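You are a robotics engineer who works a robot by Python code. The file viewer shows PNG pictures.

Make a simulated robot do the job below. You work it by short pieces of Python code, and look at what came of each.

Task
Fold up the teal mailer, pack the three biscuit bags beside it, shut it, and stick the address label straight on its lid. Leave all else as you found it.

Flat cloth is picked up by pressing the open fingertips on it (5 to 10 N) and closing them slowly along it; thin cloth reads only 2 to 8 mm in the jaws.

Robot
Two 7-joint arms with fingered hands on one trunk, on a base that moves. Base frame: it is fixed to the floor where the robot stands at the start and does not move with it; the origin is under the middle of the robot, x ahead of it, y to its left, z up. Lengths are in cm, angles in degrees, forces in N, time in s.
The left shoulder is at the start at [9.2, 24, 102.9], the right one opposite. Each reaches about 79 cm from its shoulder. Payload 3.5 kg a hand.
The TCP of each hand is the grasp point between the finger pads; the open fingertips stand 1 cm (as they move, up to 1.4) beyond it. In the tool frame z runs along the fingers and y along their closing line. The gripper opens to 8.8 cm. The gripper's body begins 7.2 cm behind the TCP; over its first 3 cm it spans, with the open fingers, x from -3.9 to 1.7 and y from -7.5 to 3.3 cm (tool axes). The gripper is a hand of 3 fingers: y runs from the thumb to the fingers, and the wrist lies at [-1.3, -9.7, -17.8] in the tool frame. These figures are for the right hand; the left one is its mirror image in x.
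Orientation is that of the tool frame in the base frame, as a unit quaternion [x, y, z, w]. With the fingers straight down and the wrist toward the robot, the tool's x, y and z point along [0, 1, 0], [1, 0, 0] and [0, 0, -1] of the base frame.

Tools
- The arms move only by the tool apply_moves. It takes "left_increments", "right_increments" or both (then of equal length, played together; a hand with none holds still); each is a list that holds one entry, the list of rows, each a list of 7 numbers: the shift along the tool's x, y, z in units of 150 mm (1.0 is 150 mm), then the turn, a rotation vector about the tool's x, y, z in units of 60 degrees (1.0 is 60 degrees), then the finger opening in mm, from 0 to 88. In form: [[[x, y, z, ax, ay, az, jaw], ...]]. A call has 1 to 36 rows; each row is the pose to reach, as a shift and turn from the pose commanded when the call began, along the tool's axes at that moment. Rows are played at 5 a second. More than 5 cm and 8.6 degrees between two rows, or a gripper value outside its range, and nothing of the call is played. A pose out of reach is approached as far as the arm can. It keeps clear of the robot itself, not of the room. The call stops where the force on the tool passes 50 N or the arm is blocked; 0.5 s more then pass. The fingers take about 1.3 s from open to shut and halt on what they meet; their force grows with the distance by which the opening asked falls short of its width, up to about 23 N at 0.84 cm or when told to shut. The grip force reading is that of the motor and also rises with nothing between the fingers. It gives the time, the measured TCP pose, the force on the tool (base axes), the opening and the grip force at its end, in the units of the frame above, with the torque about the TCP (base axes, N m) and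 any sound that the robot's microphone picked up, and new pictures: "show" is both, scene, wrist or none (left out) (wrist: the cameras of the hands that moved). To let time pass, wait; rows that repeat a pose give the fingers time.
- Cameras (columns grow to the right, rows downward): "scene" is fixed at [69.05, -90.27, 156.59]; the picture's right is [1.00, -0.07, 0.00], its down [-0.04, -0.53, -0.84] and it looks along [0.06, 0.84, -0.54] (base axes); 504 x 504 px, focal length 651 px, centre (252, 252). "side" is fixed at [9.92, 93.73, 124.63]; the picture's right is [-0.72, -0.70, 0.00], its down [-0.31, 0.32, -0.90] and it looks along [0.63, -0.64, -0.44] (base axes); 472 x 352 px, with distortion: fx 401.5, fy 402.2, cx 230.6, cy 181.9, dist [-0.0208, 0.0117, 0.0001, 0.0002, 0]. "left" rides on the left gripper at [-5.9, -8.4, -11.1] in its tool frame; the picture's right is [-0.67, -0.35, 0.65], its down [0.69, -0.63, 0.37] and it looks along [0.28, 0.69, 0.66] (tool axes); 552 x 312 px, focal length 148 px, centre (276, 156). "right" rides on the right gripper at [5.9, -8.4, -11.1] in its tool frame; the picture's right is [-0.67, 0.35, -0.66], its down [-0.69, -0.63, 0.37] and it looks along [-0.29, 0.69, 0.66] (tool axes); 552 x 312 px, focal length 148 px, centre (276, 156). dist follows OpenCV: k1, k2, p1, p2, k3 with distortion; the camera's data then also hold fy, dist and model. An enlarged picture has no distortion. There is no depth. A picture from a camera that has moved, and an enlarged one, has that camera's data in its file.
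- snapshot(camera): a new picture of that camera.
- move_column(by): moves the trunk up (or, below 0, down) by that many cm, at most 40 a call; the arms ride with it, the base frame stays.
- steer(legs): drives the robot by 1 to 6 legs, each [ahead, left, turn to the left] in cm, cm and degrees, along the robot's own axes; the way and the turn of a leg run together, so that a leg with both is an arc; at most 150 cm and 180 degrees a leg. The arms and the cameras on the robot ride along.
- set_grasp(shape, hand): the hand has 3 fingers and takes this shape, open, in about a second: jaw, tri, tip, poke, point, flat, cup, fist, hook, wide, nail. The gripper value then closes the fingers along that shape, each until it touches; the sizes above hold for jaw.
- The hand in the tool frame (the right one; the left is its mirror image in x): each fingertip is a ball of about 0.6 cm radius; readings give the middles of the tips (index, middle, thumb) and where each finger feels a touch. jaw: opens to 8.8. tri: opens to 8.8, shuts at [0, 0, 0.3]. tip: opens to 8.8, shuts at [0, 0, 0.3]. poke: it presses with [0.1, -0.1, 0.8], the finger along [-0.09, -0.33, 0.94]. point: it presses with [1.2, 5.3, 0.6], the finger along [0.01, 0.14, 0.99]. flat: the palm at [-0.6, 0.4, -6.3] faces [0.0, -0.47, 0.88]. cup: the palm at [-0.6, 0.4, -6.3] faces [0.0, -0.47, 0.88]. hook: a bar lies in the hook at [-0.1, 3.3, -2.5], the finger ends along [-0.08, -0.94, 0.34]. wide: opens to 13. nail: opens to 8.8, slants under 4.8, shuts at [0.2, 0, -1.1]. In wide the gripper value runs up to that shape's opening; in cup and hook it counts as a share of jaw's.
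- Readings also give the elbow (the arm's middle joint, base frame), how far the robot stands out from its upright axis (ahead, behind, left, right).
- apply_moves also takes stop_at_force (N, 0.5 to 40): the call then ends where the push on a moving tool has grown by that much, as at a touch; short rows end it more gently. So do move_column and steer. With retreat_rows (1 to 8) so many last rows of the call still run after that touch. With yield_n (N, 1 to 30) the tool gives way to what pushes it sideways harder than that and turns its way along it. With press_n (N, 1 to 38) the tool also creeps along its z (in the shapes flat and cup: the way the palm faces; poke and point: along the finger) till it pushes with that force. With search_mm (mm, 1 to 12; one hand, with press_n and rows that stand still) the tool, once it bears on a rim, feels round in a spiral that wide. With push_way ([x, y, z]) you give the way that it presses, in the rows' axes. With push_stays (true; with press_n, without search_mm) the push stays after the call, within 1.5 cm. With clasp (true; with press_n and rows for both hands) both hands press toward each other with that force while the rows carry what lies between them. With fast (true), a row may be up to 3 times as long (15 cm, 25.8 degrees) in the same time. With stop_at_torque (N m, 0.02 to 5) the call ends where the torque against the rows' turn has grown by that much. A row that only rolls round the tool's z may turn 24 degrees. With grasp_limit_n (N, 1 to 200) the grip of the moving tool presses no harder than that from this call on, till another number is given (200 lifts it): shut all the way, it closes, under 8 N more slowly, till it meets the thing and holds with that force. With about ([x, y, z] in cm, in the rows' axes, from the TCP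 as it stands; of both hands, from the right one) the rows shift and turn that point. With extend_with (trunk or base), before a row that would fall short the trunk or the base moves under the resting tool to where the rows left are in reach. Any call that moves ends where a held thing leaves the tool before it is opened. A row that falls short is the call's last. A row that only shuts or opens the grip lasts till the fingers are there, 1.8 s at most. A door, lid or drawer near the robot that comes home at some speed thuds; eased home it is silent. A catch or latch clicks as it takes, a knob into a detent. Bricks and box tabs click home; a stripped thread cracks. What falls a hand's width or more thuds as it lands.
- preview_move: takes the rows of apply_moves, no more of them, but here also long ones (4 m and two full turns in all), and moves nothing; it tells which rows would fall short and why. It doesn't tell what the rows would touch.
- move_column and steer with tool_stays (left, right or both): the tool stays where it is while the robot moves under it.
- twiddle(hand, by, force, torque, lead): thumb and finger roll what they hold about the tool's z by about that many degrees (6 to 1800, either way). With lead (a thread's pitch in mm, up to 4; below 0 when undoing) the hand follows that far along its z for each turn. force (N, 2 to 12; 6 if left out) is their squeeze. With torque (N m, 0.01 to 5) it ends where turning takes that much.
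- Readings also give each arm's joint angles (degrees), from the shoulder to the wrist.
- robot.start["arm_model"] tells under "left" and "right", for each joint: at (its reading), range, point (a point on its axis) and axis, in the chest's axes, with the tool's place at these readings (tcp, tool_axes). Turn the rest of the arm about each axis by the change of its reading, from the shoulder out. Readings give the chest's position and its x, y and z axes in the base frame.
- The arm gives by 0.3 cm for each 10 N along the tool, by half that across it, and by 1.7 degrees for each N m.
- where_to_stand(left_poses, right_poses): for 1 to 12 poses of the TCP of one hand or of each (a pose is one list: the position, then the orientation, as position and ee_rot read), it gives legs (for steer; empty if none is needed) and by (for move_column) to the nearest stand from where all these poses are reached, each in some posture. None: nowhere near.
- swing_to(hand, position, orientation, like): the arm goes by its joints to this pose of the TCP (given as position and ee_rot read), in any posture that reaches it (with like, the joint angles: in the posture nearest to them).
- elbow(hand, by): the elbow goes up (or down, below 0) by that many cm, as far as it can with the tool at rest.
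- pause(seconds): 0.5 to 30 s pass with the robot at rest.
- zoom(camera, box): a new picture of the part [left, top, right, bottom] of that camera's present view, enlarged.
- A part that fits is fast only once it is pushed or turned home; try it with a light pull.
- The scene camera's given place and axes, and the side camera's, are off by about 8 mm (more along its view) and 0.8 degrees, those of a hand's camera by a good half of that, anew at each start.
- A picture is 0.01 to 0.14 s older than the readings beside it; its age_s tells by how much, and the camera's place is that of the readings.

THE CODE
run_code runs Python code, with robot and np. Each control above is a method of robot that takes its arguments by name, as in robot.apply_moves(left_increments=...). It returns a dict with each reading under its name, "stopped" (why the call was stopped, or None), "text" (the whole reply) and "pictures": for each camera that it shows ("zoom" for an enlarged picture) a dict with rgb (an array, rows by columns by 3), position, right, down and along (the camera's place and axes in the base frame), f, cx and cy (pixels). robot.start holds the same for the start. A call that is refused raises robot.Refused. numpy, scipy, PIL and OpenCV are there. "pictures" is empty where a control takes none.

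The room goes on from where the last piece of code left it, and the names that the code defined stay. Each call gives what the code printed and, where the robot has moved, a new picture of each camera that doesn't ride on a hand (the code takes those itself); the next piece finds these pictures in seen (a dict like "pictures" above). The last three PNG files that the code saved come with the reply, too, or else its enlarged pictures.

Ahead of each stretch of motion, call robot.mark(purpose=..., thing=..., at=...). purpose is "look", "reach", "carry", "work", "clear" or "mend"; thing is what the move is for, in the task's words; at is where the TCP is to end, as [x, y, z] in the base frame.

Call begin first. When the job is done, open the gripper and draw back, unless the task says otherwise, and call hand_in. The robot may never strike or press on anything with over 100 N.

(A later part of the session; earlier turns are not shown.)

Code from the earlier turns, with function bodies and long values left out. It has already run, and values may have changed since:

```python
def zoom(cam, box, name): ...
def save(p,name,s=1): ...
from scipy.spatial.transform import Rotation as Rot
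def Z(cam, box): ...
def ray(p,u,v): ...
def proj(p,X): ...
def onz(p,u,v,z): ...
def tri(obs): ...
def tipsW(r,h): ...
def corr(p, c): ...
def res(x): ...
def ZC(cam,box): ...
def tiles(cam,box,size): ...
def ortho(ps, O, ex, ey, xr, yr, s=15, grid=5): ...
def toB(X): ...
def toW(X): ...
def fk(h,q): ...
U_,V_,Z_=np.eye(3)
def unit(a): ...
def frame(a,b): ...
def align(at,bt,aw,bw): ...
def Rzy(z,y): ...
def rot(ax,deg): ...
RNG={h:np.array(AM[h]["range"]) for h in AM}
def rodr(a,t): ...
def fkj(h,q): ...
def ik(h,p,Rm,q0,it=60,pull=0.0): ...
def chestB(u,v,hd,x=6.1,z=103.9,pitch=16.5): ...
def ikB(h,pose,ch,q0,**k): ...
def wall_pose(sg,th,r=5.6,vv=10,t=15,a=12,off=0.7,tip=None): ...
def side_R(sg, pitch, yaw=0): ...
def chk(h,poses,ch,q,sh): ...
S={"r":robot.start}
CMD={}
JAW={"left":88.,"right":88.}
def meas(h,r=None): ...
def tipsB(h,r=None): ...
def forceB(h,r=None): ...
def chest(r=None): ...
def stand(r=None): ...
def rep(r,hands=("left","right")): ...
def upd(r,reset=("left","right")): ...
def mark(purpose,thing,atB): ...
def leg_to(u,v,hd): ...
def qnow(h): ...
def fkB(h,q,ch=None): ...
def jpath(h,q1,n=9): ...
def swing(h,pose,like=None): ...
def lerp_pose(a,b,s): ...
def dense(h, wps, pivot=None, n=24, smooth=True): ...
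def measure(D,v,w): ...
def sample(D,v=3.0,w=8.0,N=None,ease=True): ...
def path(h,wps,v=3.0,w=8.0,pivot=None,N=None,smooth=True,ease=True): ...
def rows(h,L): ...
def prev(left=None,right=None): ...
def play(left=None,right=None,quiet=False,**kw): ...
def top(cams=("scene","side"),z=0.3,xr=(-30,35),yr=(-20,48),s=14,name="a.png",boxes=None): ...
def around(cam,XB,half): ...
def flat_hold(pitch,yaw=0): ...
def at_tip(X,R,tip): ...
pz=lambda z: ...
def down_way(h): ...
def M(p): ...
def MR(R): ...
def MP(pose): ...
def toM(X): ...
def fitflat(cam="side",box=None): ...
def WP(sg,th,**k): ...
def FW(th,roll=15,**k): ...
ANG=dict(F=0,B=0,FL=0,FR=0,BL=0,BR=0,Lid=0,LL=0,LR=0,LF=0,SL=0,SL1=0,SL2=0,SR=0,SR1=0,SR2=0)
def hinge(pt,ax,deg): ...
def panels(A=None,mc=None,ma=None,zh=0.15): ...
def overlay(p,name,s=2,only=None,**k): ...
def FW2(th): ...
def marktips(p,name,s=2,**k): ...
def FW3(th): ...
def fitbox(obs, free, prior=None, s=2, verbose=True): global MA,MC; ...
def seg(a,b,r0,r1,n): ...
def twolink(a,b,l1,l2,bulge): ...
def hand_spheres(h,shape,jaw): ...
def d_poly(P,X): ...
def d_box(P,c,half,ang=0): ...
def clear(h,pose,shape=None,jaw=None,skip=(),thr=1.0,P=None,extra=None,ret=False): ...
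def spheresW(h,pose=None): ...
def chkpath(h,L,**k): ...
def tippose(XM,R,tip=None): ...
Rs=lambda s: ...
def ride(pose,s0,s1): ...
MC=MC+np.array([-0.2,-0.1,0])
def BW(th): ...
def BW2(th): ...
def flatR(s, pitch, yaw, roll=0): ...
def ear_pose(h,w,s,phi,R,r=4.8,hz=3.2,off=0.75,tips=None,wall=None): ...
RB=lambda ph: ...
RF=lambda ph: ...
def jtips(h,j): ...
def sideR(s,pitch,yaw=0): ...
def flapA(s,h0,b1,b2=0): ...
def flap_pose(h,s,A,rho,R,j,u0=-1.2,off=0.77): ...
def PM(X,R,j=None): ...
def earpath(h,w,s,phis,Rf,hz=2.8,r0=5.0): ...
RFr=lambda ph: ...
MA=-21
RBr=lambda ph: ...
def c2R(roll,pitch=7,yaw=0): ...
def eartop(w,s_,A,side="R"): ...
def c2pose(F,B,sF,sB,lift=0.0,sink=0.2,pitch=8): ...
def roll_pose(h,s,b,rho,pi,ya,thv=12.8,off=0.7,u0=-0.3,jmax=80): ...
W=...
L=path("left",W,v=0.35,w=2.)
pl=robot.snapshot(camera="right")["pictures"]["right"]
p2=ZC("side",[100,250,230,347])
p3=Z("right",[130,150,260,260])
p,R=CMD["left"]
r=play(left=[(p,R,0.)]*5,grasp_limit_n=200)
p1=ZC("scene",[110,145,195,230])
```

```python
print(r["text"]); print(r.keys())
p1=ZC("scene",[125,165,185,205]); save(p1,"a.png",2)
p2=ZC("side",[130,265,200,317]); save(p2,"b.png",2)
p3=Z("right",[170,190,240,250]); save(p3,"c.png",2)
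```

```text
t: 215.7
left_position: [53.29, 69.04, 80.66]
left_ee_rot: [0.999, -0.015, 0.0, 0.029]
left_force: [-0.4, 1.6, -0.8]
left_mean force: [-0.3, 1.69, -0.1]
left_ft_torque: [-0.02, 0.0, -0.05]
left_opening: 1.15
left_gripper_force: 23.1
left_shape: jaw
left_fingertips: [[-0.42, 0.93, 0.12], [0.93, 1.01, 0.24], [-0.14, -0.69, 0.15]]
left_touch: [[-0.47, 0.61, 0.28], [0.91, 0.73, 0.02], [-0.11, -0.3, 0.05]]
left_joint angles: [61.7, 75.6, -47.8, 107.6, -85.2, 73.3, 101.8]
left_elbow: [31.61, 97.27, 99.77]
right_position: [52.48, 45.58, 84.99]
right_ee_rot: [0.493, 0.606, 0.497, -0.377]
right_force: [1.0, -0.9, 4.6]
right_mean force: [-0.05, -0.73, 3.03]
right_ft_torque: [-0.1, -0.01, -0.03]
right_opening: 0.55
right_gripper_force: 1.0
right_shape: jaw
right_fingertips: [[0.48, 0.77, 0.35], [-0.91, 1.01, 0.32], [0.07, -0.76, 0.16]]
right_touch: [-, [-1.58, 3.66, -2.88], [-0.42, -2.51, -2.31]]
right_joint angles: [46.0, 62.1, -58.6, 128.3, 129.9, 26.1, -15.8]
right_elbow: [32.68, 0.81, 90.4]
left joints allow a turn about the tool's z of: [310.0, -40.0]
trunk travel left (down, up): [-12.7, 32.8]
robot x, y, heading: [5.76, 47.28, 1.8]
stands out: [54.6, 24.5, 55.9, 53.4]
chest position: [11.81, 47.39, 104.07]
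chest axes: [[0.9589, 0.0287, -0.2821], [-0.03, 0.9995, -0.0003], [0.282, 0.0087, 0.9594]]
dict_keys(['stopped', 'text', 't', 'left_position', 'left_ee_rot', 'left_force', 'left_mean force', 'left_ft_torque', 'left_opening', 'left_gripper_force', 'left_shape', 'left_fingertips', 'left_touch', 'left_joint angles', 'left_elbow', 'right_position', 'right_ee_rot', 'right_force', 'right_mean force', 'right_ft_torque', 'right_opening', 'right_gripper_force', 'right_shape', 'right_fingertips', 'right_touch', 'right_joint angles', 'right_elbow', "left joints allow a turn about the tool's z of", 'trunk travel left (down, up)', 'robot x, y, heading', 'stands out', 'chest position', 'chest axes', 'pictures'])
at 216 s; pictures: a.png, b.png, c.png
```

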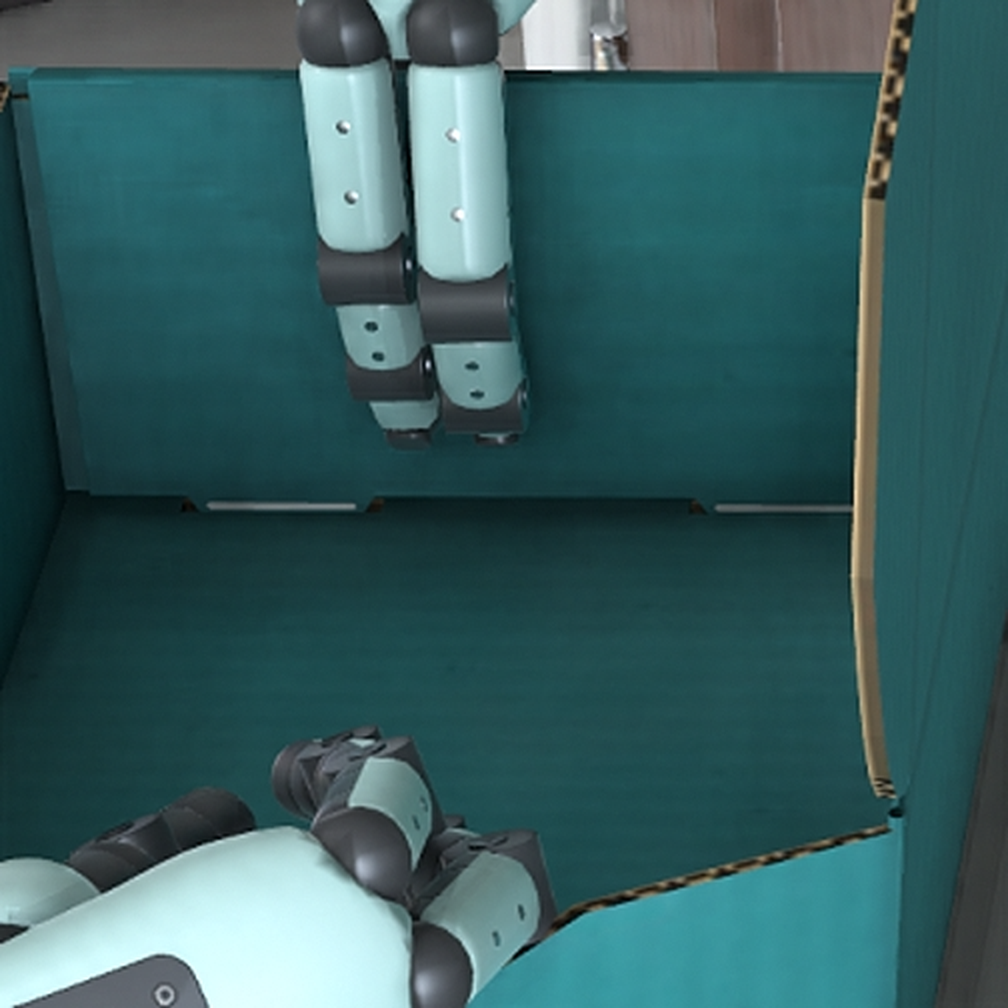

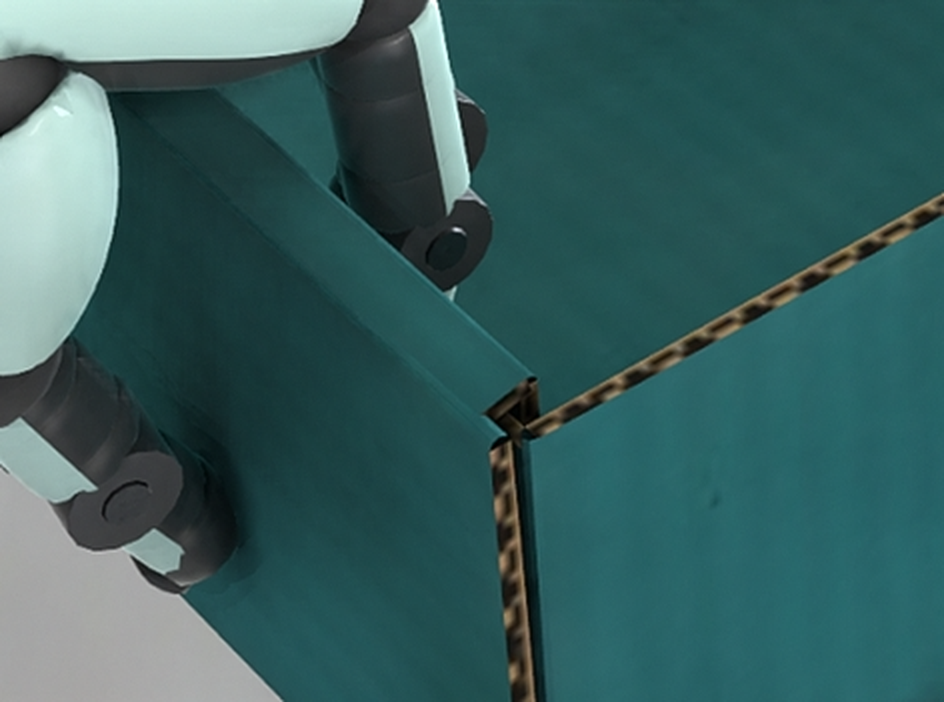

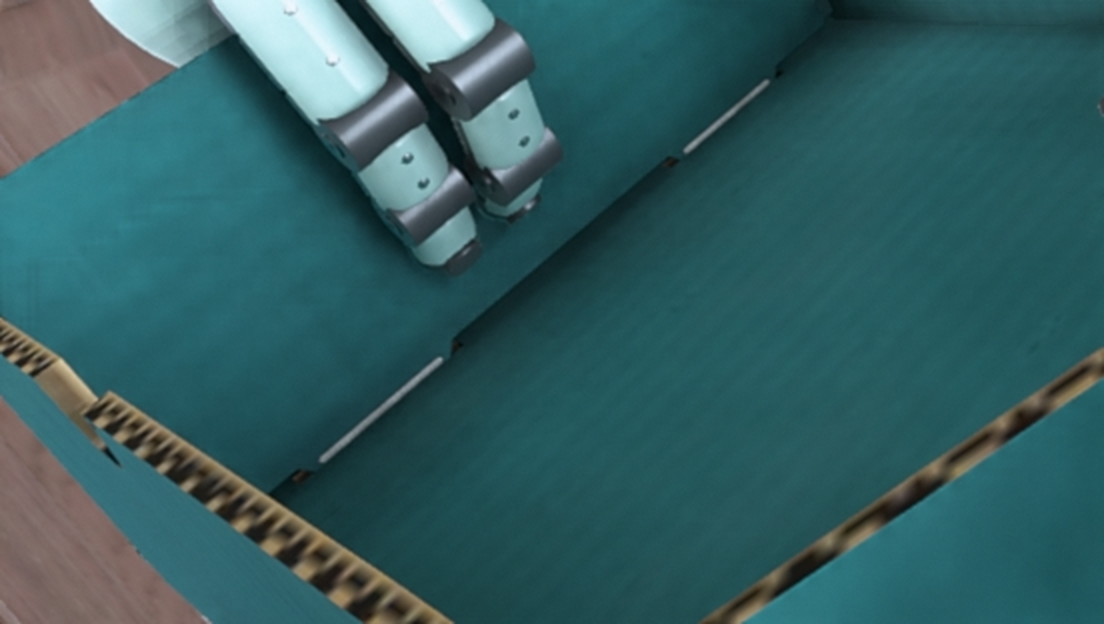

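```python
p,R=CMD["left"]
mark("work","mailer: press the left tabs into their slots",p-[0,0,0.8])
L=[(p-[0,0,d],R,0.) for d in (0.2,0.4,0.6,0.8)]
r=play(left=L,stop_at_force=14); rep(r,["right"])
print([toM(t).round(2) for t in tipsB("left")])
p1=ZC("scene",[110,145,195,230]); save(p1,"a.png",2)
p2=ZC("side",[100,230,260,350]); save(p2,"b.png",2)
p3=Z("right",[170,190,240,250]); save(p3,"c.png",2)
```

```text
t 217.4 stopped: stopped in row 4 (left hand): the force on the tool changed by as much as was asked; the commanded pose now lies on the row's line, as far along as the tool got
  left p [-4.32 26.51  2.34] F [-1.7  1.3  3.9] open 0.94 gf 23.0 q [62, 75, -48, 107, -85, 73, 102] elb [-17.  60.  22.]
     tips [[-4.73, 25.68, 2.21], [-3.76, 25.24, 2.16], [-3.97, 27.12, 2.16]]
  > left_touch: [[-0.14, 0.62, 0.22], [0.92, 0.56, 0.09], [0.09, -0.46, 0.19]]
  > right_touch: [-, [-1.56, 3.53, -3.12], [-0.46, -2.45, -2.35]]
  > left joints allow a turn about the tool's z of: [310.0, -40.0]
  > stopped in row 4 (left hand): the force on the tool changed by as much as was asked; the commanded pose now lies on the row's line, as far along as the tool got
t 217.4 stopped: stopped in row 4 (left hand): the force on the tool changed by as much as was asked; the commanded pose now lies on the row's line, as far along as the tool got
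  right p [-11.9    4.13   6.91] F [-0.8 -0.2  1.3] open 0.55 gf 0.3 q [46, 62, -58, 128, 130, 26, -16] elb [-44. -33.  12.]
     tips [[-11.15, 4.39, 7.47], [-10.71, 3.91, 6.21], [-12.57, 4.5, 6.77]]
  > left_touch: [[-0.14, 0.62, 0.22], [0.92, 0.56, 0.09], [0.09, -0.46, 0.19]]
  > right_touch: [-, [-1.56, 3.53, -3.12], [-0.46, -2.45, -2.35]]
  > left joints allow a turn about the tool's z of: [310.0, -40.0]
  > stopped in row 4 (left hand): the force on the tool changed by as much as was asked; the commanded pose now lies on the row's line, as far along as the tool got
[array([-0.48, 10.87,  2.21]), array([ 0.58, 10.77,  2.16]), array([-0.21, 12.48,  2.16])]
at 217 s; pictures: scene, side, a.png, b.png, c.png
```

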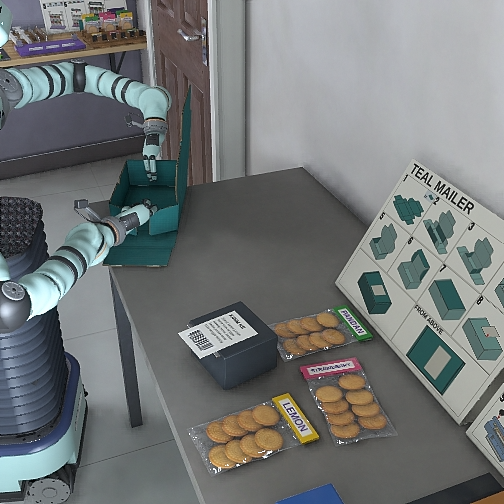

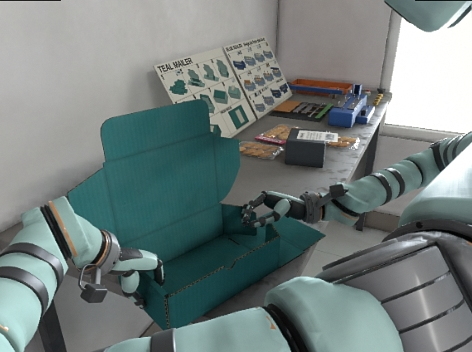

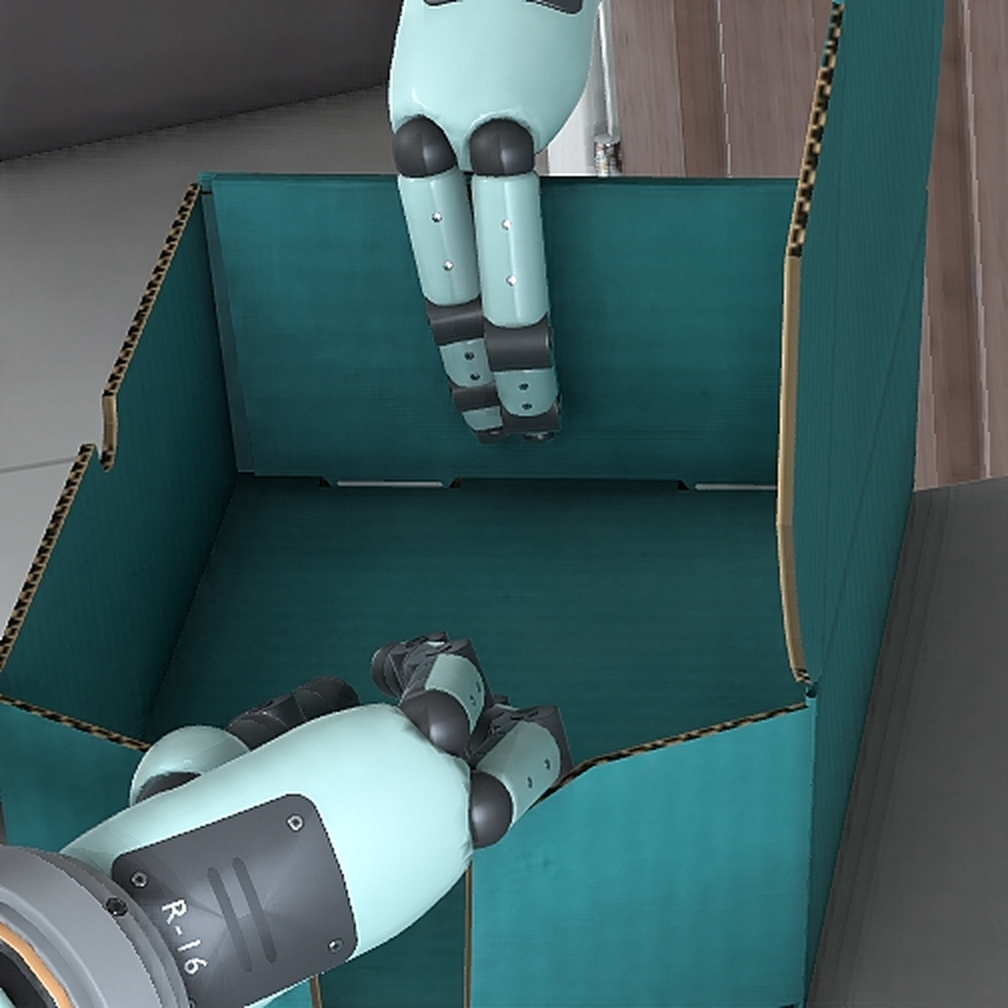

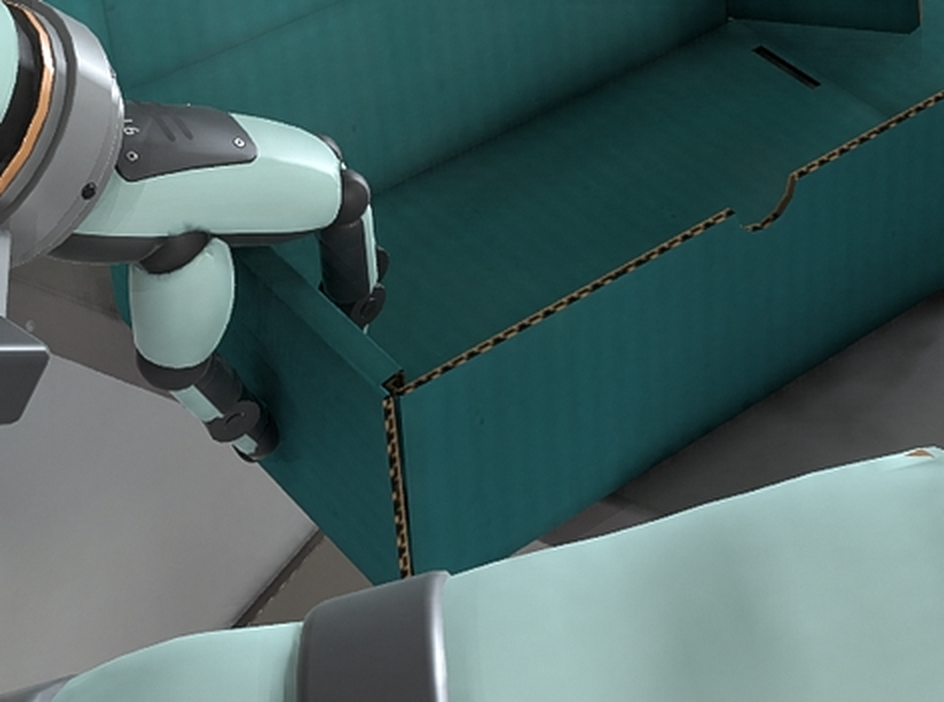

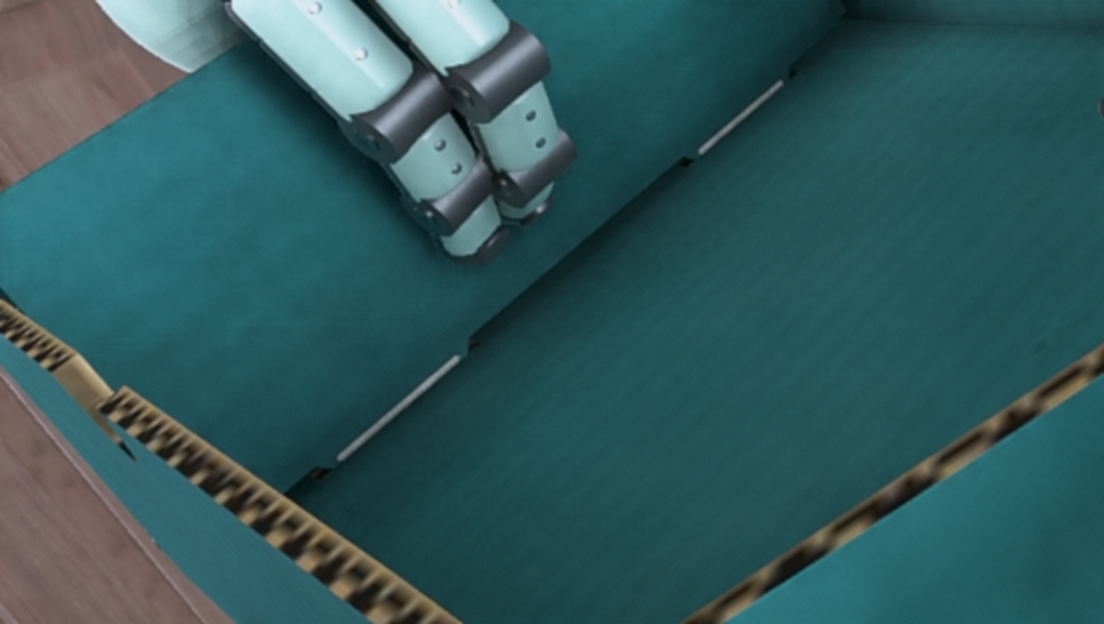

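```python
p1=ZC("scene",[80,110,250,280]); p2=ZC("side",[60,170,320,352])
ANG.update(F=90,B=89,Lid=-2,SL=90,SL1=62,SL2=118,FR=58,BR=62,FL=90,BL=90)
overlay(p1,"a.png",only=["base","F","B","SR","IR","SL"]); overlay(p2,"b.png",only=["base","F","B","SR","IR","SL"]); save(p1,"c.png",2)
print(RNG["right"])
```

```text
[[ -66.  170.]
 [ -23.  147.]
 [-147.  147.]
 [   2.  144.]
 [-164.  164.]
 [-164.  164.]
 [-172.  172.]]
at 217 s; pictures: a.png, b.png, c.png
```

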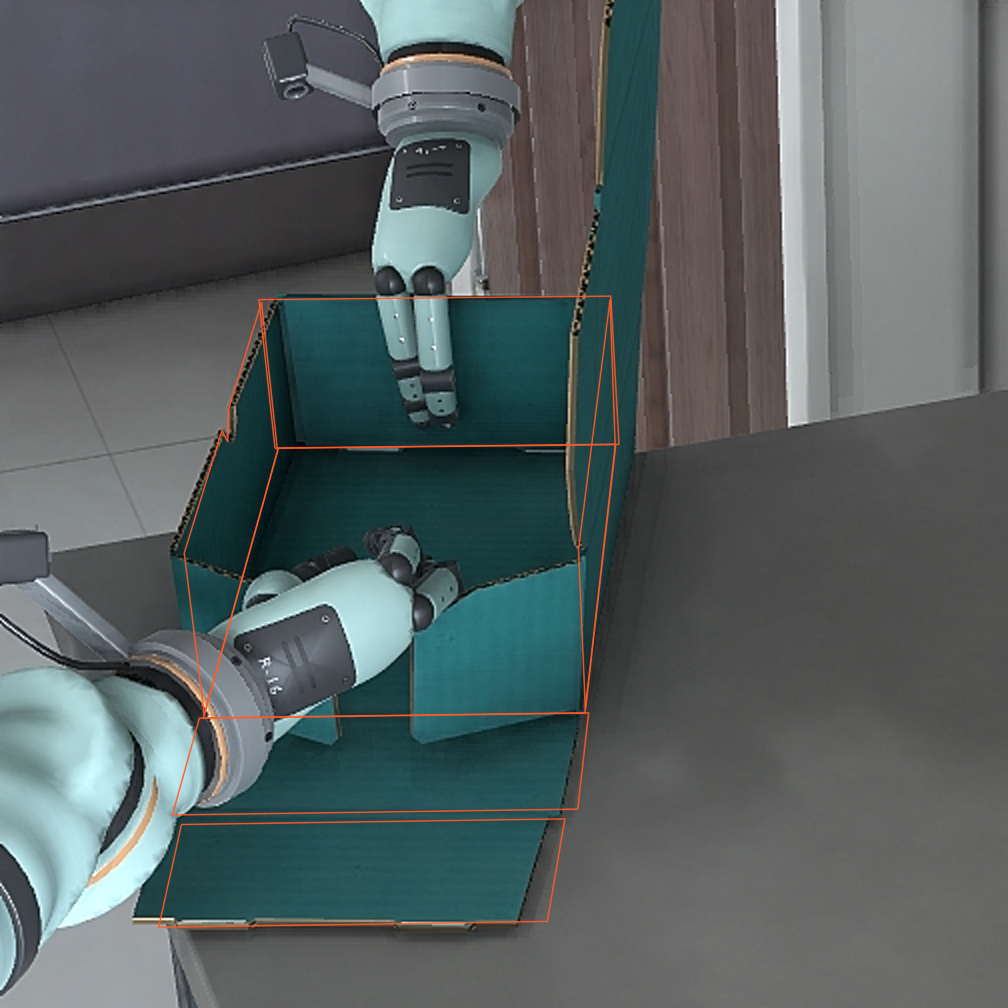

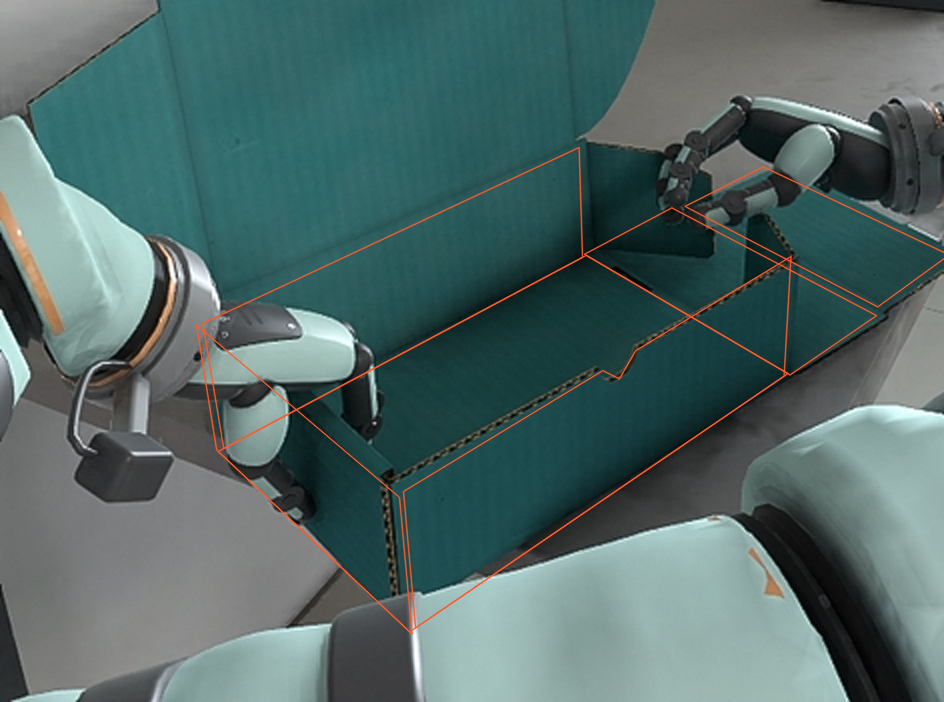

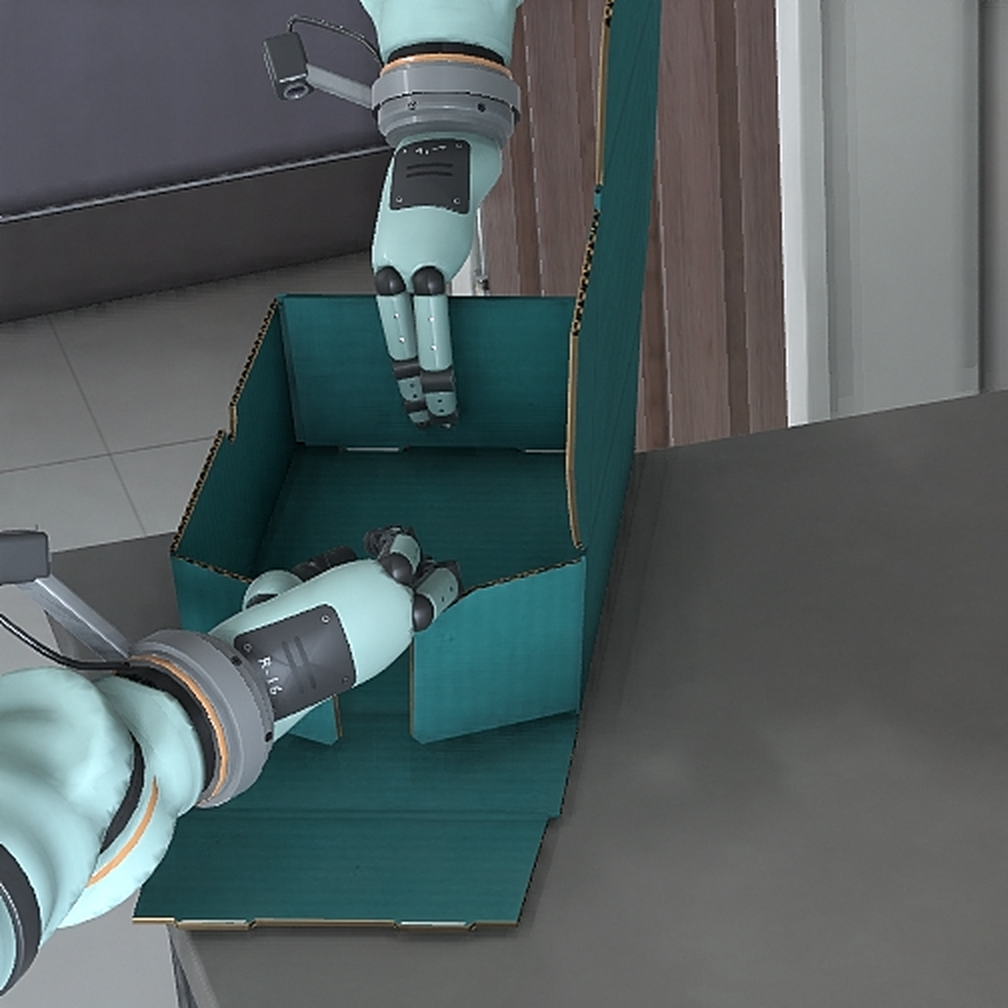

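```python
MC[2]=0.14
obs=[(p1,134,919,"IR",-7.1,-27.1),(p1,518,921,"IR",7.1,-27.1),(p1,560,815,"SR",7.75,-19.3),(p1,172,553,"F",-14.9,-11.7),(p1,277,298,"F",-14.9,11.7),(p1,583,558,"B",14.85,-11.7),(p2,395,480,"F",-14.9,11.7),(p2,795,258,"F",-14.9,-11.7),(p2,583,143,"B",14.85,-11.7)]
fitbox(obs,["u","v","a","F","B"]); MC[2]=0
print(toM(meas("left")[0]),np.degrees((sideR(1,90,0).inv()*meas("left")[1]).as_rotvec()))
MC0,MA0=MC.copy(),MA
def tryplace(c,a,st,verbose=True):
    global MC,MA
    MC=np.array([c[0],c[1],0.]); MA=a
    ch=chestB(*st); q=qnow("right")
    seq=[(0,0,5.7,0,26,80,-5.2),(20,0,5.7,3,25,80,-5.2),(40,2,5.9,10,22,80,-5),(60,3,6.2,16,17,80,-3.5),(80,4,6.1,20,13,80,-1.6),(90,5,5.9,23,10,80,-1.2),(90,50,5.3,43,6,80,-1),(90,90,5.3,62,3,63,-.8),(90,135,5.3,76,0,46,-.4),(90,180,5.3,80,0,6,0)]
    q=np.array([20,55,-5,80,40,100,-40.])
    for h0,b,rho,pi,ya,j,u0 in seq:
        A=flapA(-1,h0,b/2,b/2); ps=flap_pose("right",-1,A,rho,sideR(-1,pi,ya),j,u0=u0)
        q,e,J=ikB("right",ps[:2],ch,q,pull=0.05)
        print("  ",(h0,b),ps[0].round(1),np.round(q).astype(int),np.round(e,2),J[3].round(0),{k:v for k,v in clear("right",ps,P=panels(A),thr=1.2).items() if k not in("IR",)})
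    q=qnow("left"); q,e,J=ikB("left",PM([0,2,1.3],sideR(1,88,5)),ch,q,pull=0.05); print("   left",q.round(0),round(e,2))
    MC,MA=MC0.copy(),MA0
print(stand(),chest()[0],chestB(*stand())[0])
for c,a,st in [((-11,8),-21,stand()),((-11,8),-21,(-54,30,-17))]:
    print(c,a,st); tryplace(c,a,st)
```

```text
{'u': np.float64(-7.63), 'v': np.float64(14.93), 'a': np.float64(-20.86), 'F': np.float64(89.47), 'B': np.float64(84.62)} res cm [0.17 0.2  0.05 0.19 0.08 0.17 0.13 0.04 0.13]
[-1.02564743 11.99155771  2.34      ] [-3.3231946   0.11947152 -2.28210106]
[-56.23994336  19.41163119 -14.94118558] [-50.64544553  17.87501347  25.94      ] [-50.34617828  17.83888417  25.74      ]
(-11, 8) -21 [-56.23994336  19.41163119 -14.94118558]
   (0, 0) [-25.4 -14.2  -5.2] [ 11  55 -41  85  -9 100  -9] 0.0 [-58. -30.   6.] {}
   (20, 0) [-25.4 -13.8  -0.5] [  7  64 -38  98  -1  90  -5] 0.0 [-59. -32.  10.] {}
   (40, 2) [-24.8 -12.4   4.1] [  6  75 -36 112   9  76   0] 0.0 [-59. -34.  15.] {}
   (60, 3) [-22.4 -10.1   7.9] [ 14  82 -36 119  15  63   9] 0.0 [-56. -36.  18.] {}
   (80, 4) [-19.   -6.7   9.8] [ 26  80 -39 121  17  51  20] 0.0 [-53. -36.  18.] {}
   (90, 5) [-17.7  -4.7  10. ] [ 33  78 -43 121  15  45  26] 0.0 [-51. -36.  18.] {}
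   (90, 50) [-16.5  -2.1   8.9] [ 57  84 -61 125   5  27  52] 0.0 [-46. -36.  23.] {}
   (90, 90) [-15.5  -0.5   7.2] [ 96  82 -96 126 -15  17  85] 0.0 [-40. -35.  30.] {'FR': ('thumbtip', 0.4), 'SR': ('thumbtip', 0.1)}
   (90, 135) [-15.1  -1.    4.1] [ 116   73 -117  122  -26   16  100] 0.0 [-36. -31.  35.] {'FR': ('thumbtip', 0.3), 'BR': ('thumbtip', 0.9), 'SR': ('thumbtip', -0.0)}
   (90, 180) [-15.3  -2.6   2.3] [ 118   71 -122  120  -29   17  102] 0.0 [-35. -31.  35.] {'base': ('thumbtip', 0.9), 'FR': ('thumbtip', -0.1), 'BR': ('thumbtip', 0.2), 'SR': ('thumbtip', -0.4), 'table': ('thumbtip', 1.2)}
   left [  76.   51.  -60.  110. -108.   67.  138.] 0.0
(-11, 8) -21 (-54, 30, -17)
   (0, 0) [-25.4 -14.2  -5.2] [ 14  56 -35  66 -20 120  -3] 0.0 [-56. -20.   6.] {}
   (20, 0) [-25.4 -13.8  -0.5] [  8  66 -32  81 -11 108   2] 0.0 [-58. -22.  10.] {}
   (40, 2) [-24.8 -12.4   4.1] [  5  78 -30  95  -2  95   8] 0.0 [-59. -24.  16.] {}
   (60, 3) [-22.4 -10.1   7.9] [ 10  85 -29 102   3  85  16] 0.0 [-57. -25.  20.] {}
   (80, 4) [-19.   -6.7   9.8] [ 20  85 -32 106   4  73  26] 0.0 [-54. -26.  20.] {}
   (90, 5) [-17.7  -4.7  10. ] [ 26  84 -35 107   1  68  32] 0.0 [-53. -26.  20.] {}
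   (90, 50) [-16.5  -2.1   8.9] [ 41  90 -45 113 -10  52  54] 0.0 [-50. -26.  24.] {}
   (90, 90) [-15.5  -0.5   7.2] [ 63  90 -60 117 -35  44  84] 0.0 [-47. -26.  27.] {'FR': ('thumbtip', 0.4), 'SR': ('thumbtip', 0.1)}
   (90, 135) [-15.1  -1.    4.1] [ 75  86 -71 115 -57  47 101] 0.0 [-44. -26.  27.] {'FR': ('thumbtip', 0.3), 'BR': ('thumbtip', 0.9), 'SR': ('thumbtip', -0.0)}
   (90, 180) [-15.3  -2.6   2.3] [ 75  86 -73 114 -61  48 102] 0.0 [-44. -26.  27.] {'base': ('thumbtip', 0.9), 'FR': ('thumbtip', -0.1), 'BR': ('thumbtip', 0.2), 'SR': ('thumbtip', -0.4), 'table': ('thumbtip', 1.2)}
   left [  82.   36.  -63.  100. -116.   66.  148.] 0.0
at 217 s; pictures: none, as the robot has not moved
```

```python
upd(S["r"]); JAW["left"]=0.; JAW["right"]=6.
MC1,MA1=np.array([-13.2,8.6,0.]),-16.5
def withM(mc,ma,f):
    global MC,MA
    a,b=MC.copy(),MA; MC,MA=np.array(mc,float),ma
    try: return f()
    finally: MC,MA=a,b
pl,Rl=CMD["left"]; XM=toM(pl); RM=MR(Rot.identity()).inv()*Rl
endL=withM(MC1,MA1,lambda:(M(XM+[0,0,0.25]),MR(RM),0.))
pr_,Rr=CMD["right"]
up=(pr_+MR(Rot.identity()).apply([0,-1.5,3.2]),Rr,10.)
def mk():
    Rm=lambda s,pi,ya:lerp_pose((np.zeros(3),Rr),(np.zeros(3),sideR(-1,pi,ya)),s)[1]
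    return [up,(np.array([-19,-7.,12]),Rm(.3,15,20),30.),(np.array([-26.5,-16,9.5]),Rm(.7,12,25),55.),PM([-7,-31.5,3],sideR(-1,6,26),76.),PM([-6.6,-30.8,-4.5],sideR(-1,1,26),80.),PM([-6,-28.8,-7],sideR(-1,0,26),80.)]
WR=withM(MC1,MA1,mk)
LR=path("right",WR,v=3.2,w=7.5); print(len(LR))
LL=path("left",[(pl+[0,0,0.25],Rl,0.),endL],v=1.0,w=3,smooth=False); print(len(LL))
LL=[(pl,Rl,0.)]*5+LL
q=qnow("right")
for i,ps in enumerate(LR):
    q,e,J=ikB("right",ps[:2],chest(),q)
    l=LL[min(i,len(LL)-1)]; Rz=l[1]*Rl.inv(); a=MA+np.degrees(Rz.as_rotvec()[2]); c=l[0]+Rz.apply(MC-pl); c[2]=0
    print(i,ps[0].round(1),np.round(q).astype(int),round(e,2),clear("right",ps,P=panels(mc=c,ma=a),thr=2))
prev(left=LL+[LL[-1]]*(len(LR)-len(LL)),right=LR+[LR[-1]]*(len(LL)-len(LR)))
MCs,MAs=MC0,MA0=MC.copy(),MA
tryplace(MC1[:2],MA1,stand())
```

```text
17
11
0 [-12.    3.7   8.4] [ 48  64 -58 129 132  26 -15] 0.03 {'FR': ('thumb', 1.1), 'BR': ('middle', 0.7)}
1 [-12.8   2.   10.5] [ 47  69 -55 132 132  24 -13] 0.0 {}
2 [-14.4  -0.6  11.3] [ 36  72 -44 133 121  18  -6] 0.0 {}
3 [-16.2  -3.1  11.7] [ 20  67 -25 133 108   5   7] 0.02 {}
4 [-18.   -5.6  12. ] [  6  48  -4 132 113 -22   4] 0.03 {}
5 [-19.8  -8.1  12. ] [  1  41   6 131 125 -34  -8] 0.02 {}
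6 [-21.8 -10.4  11.6] [ -2  35  13 129 135 -45 -18] 0.01 {}
7 [-23.8 -12.7  11. ] [ -5  30  19 127 144 -56 -27] 0.01 {}
8 [-25.6 -14.8  10.2] [ -6  27  23 123 152 -66 -34] 0.0 {}
9 [-26.8 -16.4   9.2] [ -6  24  26 119 158 -75 -40] 0.0 {}
10 [-27.8 -17.9   7.5] [ -4  20  29 113 164 -86 -45] 0.03 {}
11 [-28.5 -19.1   5.3] [   5    8   42  106  164 -109  -34] 1.18 {}
12 [-28.9 -19.6   3. ] [   7    7   43   99  164 -120  -38] 4.81 {}
13 [-28.7 -19.5  -0.1] [   7    8   40   91  164 -124  -43] 7.04 {}
14 [-28.5 -19.2  -3.2] [   7    9   37   82  164 -130  -46] 9.56 {}
15 [-27.8 -18.3  -6. ] [   8   10   35   74  164 -135  -49] 11.32 {}
16 [-27.1 -17.3  -7. ] [   9    9   34   72  164 -136  -51] 11.07 {}
right hand would fall short: row 12, 13, 14, 15, 16, 17 (row 12: joint 5 at its end (1 is at the shoulder); short by 0.6 cm and 2.0 degrees; another posture of the arm reaches the last pose; with extend_with the robot looks for a place from which the rows are in reach)
left fingertips at the last pose, as now bent (base frame): [[48.9, 60.2, 80.4], [49.9, 60.2, 80.4], [49.0, 61.8, 80.4]]
right fingertips at the last pose, as now bent (base frame): [[43.8, 21.0, 71.9], [45.1, 20.4, 72.1], [44.1, 20.8, 70.3]]
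   (0, 0) [-25.8 -14.6  -5.2] [ 12  56 -41  82 -13 105  -6] 0.0 [-57. -30.   6.] {}
   (20, 0) [-25.8 -14.3  -0.5] [  9  65 -38  96  -5  93  -1] 0.0 [-58. -32.  10.] {}
   (40, 2) [-25.4 -12.8   4.1] [  8  76 -36 109   4  80   4] 0.0 [-58. -35.  15.] {}
   (60, 3) [-23.1 -10.4   7.9] [ 15  82 -36 117   9  68  14] 0.0 [-56. -36.  18.] {}
   (80, 4) [-20.   -6.7   9.8] [ 26  80 -39 119  10  55  24] 0.0 [-53. -36.  18.] {}
   (90, 5) [-18.9  -4.6  10. ] [ 33  79 -43 120   8  50  31] 0.0 [-51. -36.  18.] {}
   (90, 50) [-17.9  -1.9   8.9] [ 56  84 -59 125  -3  32  57] 0.0 [-46. -36.  23.] {}
   (90, 90) [-17.1  -0.3   7.2] [ 90  82 -89 126 -26  23  90] 0.0 [-41. -35.  29.] {'FR': ('thumbtip', 0.4), 'SR': ('thumbtip', 0.1)}
   (90, 135) [-16.6  -0.7   4.1] [ 109   75 -108  123  -42   23  108] 0.0 [-37. -32.  33.] {'FR': ('thumbtip', 0.3), 'BR': ('thumbtip', 0.9), 'SR': ('thumbtip', -0.0)}
   (90, 180) [-16.6  -2.3   2.3] [ 110   74 -111  121  -46   23  110] 0.0 [-36. -32.  33.] {'base': ('thumbtip', 0.9), 'FR': ('thumbtip', -0.1), 'BR': ('thumbtip', 0.2), 'SR': ('thumbtip', -0.4), 'table': ('thumbtip', 1.2)}
   left [  73.   53.  -59.  117. -115.   65.  150.] 0.0
at 217 s; pictures: scene, side
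```

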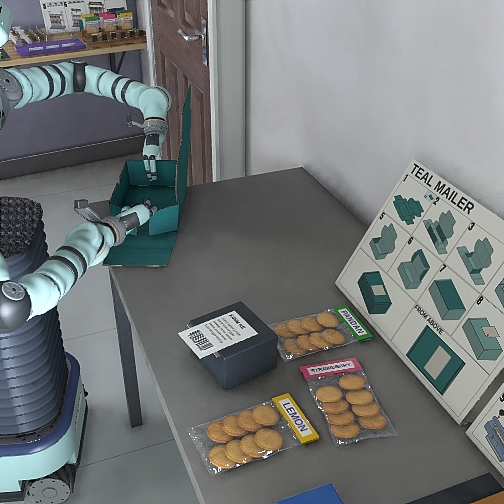

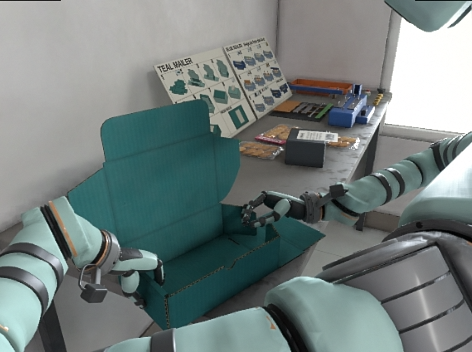

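```python
def fkB(h,q,ch=None):
    cp,cR=ch or chest(); x,Rc,P,A=fkj(h,q); return cR.apply(x)+cp, cR*Rot.from_matrix(Rc)
def jpath(h,qa,qb,ja,jb,n=8,ch=None):
    return [fkB(h,qa+(qb-qa)*s,ch)+(ja+(jb-ja)*s,) for s in np.linspace(0,1,n+1)[1:]]
print(fkB("right",qnow("right"))[0],meas("right")[0])
qa,e,_=ikB("right",up[:2],chest(),qnow("right"))
w3=WR[3]; qb,e,_=ikB("right",w3[:2],chest(),np.array([10,65,-38,100,0,95,0.])); print(qa.round(),qb.round(),e)
JP=jpath("right",qa,qb,10,76)
for ps in JP: print(ps[0].round(1), ps[1].apply(Z_).round(2), ps[1].apply(V_).round(2))
```

```text
[-12.36544727   4.27537536   7.17921783] [-11.90184337   4.13249216   6.91      ]
[ 49.  68. -57. 132. 135.  26. -14.] [  2.  76. -34.  98.  -2. 100.  -3.] 0.02066446634706946
[-9.8 -3.2  8.8] [ 0.53  0.81 -0.24] [ 0.82 -0.42  0.39]
[-8.9 -8.8  8.3] [ 0.7   0.68 -0.22] [ 0.66 -0.5   0.56]
[ -9.7 -13.5   8.3] [ 0.81  0.57 -0.16] [ 0.5  -0.5   0.71]
[-11.8 -16.9   8.4] [ 0.86  0.5  -0.09] [ 0.34 -0.44  0.83]
[-15.  -18.9   8.2] [ 0.87  0.49 -0.03] [ 0.21 -0.33  0.92]
[-18.9 -19.7   7.2] [ 0.84  0.54 -0.  ] [ 0.13 -0.19  0.97]
[-23.6 -19.7   5.5] [ 0.78  0.63 -0.03] [ 0.08 -0.05  1.  ]
[-28.9 -19.6   3. ] [ 0.67  0.73 -0.1 ] [0.07 0.08 0.99]
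at 217 s; pictures: none, as the robot has not moved
```

```python
WR2=[up,(np.array([-11.5,-6.5,11]),JP[1][1],26.),(np.array([-15.5,-14.5,10.3]),JP[3][1],44.),(np.array([-22.5,-19.3,8.3]),JP[5][1],62.)]+WR[3:]
LR=path("right",WR2,v=3.4,w=7.5); print(len(LR))
q=qnow("right")
for i,ps in enumerate(LR):
    q,e,J=ikB("right",ps[:2],chest(),q)
    l=LL[min(i,len(LL)-1)]; Rz=l[1]*Rl.inv(); a=MA+np.degrees(Rz.as_rotvec()[2]); c=l[0]+Rz.apply(MC-pl); c[2]=0
    print(i,ps[0].round(1),np.round(q).astype(int),round(e,2),clear("right",ps,P=panels(mc=c,ma=a),thr=2.5))
n=max(len(LL),len(LR))
prev(left=LL+[LL[-1]]*(n-len(LL)),right=LR+[LR[-1]]*(n-len(LR)))
```

```text
19
0 [-12.2   3.7   8.5] [ 48  64 -59 130 132  26 -15] 0.03 {'FR': ('thumb', 1.1), 'BR': ('middle', 0.9)}
1 [-12.4   2.2  10.3] [ 48  68 -57 132 133  29 -16] 0.0 {'BR': ('middle', 2.4)}
2 [-12.2   0.3  10.6] [ 45  69 -55 134 128  34 -20] 0.0 {}
3 [-11.9  -2.2  10.8] [ 41  70 -52 134 121  39 -21] 0.0 {}
4 [-11.6  -4.7  11. ] [ 37  71 -49 133 115  43 -23] 0.0 {}
5 [-11.5  -7.   11. ] [ 32  70 -46 132 107  46 -23] 0.0 {}
6 [-12.2  -9.4  10.9] [ 27  71 -43 130  95  48 -19] 0.0 {}
7 [-13.5 -11.8  10.7] [ 21  72 -40 128  83  52 -16] 0.0 {}
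8 [-15.  -13.9  10.4] [ 16  72 -38 126  71  58 -15] 0.0 {}
9 [-16.9 -16.   10. ] [ 12  74 -36 122  58  64 -10] 0.01 {}
10 [-19.4 -18.    9.4] [  8  77 -35 118  45  73  -7] 0.01 {}
11 [-22.  -19.2   8.5] [  4  77 -34 114  33  81  -7] 0.0 {}
12 [-24.5 -19.4   7.3] [  2  79 -34 110  22  88  -6] 0.0 {}
13 [-27.2 -19.6   5.5] [  1  79 -34 105  11  95  -5] 0.0 {}
14 [-28.8 -19.6   3.4] [  2  78 -35 100   1 100  -4] 0.0 {}
15 [-28.8 -19.5   0.3] [  5  71 -37  92  -6 104  -4] 0.0 {}
16 [-28.5 -19.3  -2.9] [  8  64 -39  84 -13 109  -5] 0.0 {}
17 [-27.8 -18.3  -5.9] [ 11  57 -40  75 -18 114  -7] 0.01 {'IR': ('indextip', 2.0)}
18 [-27.1 -17.3  -7. ] [ 13  54 -41  73 -19 114  -8] 0.0 {'IR': ('indextip', 2.1)}
every row is in reach
left fingertips at the last pose, as now bent (base frame): [[48.9, 60.2, 80.4], [49.9, 60.2, 80.4], [49.0, 61.8, 80.4]]
right fingertips at the last pose, as now bent (base frame): [[43.8, 21.0, 71.9], [45.1, 20.4, 72.1], [44.1, 20.8, 70.3]]
at 217 s; pictures: scene, side
```

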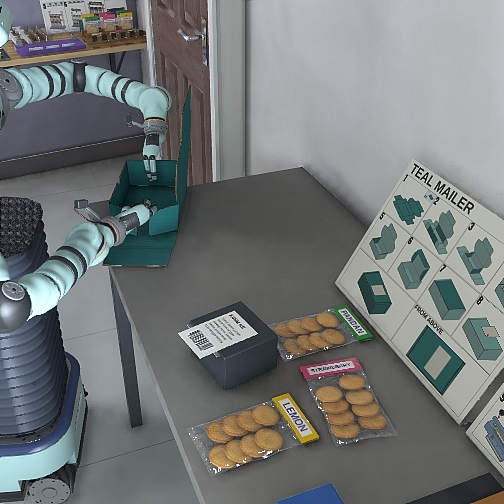

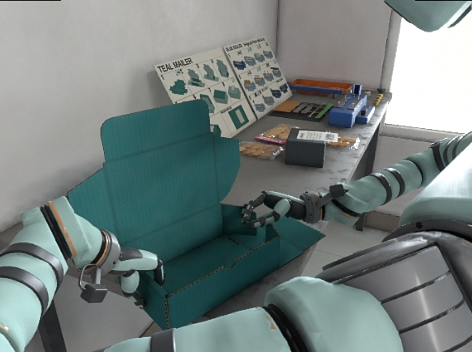

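```python
CMD["left"]=(pl+[0,0,0.25],Rl); L2=path("left",[endL],v=1.0,w=3,smooth=False); CMD["left"]=(pl,Rl)
LL=[(pl+[0,0,0.15],Rl,0.)]+[(pl+[0,0,0.25],Rl,0.)]*3+L2
mark("carry","mailer: slide it onto the table by its left wall",endL[0])
r=play(left=LL,right=LR,grasp_limit_n=200)
MC,MA=MC1.copy(),MA1
p1=ZC("scene",[60,125,230,295]); p2=ZC("side",[110,165,360,352])
overlay(p1,"a.png",only=["base","F","B","SR","IR","SL"]); overlay(p2,"b.png",only=["base","F","B","SR","IR","SL"]); save(p1,"c.png",2)
```

```text
t 221.7 stopped: None
  left p [-10.91  20.43   2.55] F [ 0.6 -0.2  0.1] open 0.89 gf 23.0 q [63, 71, -50, 122, -99, 64, 131] elb [-16.  58.  20.]
     tips [[-11.32, 19.65, 2.42], [-10.26, 19.36, 2.59], [-10.78, 21.16, 2.22]]
  right p [-27.31 -17.29  -6.96] F [ 0.1 -0.4  0. ] open 8.09 gf 0.2 q [12, 54, -41, 74, -19, 115, -8] elb [-57. -29.   5.]
     tips [[-27.46, -16.72, -2.37], [-26.35, -17.67, -2.41], [-27.11, -17.12, -11.68]]
  > left_touch: [[-0.18, 0.51, 0.18], [0.8, 0.45, 0.01], [0.08, -0.38, 0.34]]
  > left joints allow a turn about the tool's z of: [270.0, -50.0]
  > right joints allow a turn about the tool's z of: [150.0, -250.0]
at 222 s; pictures: scene, side, a.png, b.png, c.png
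```

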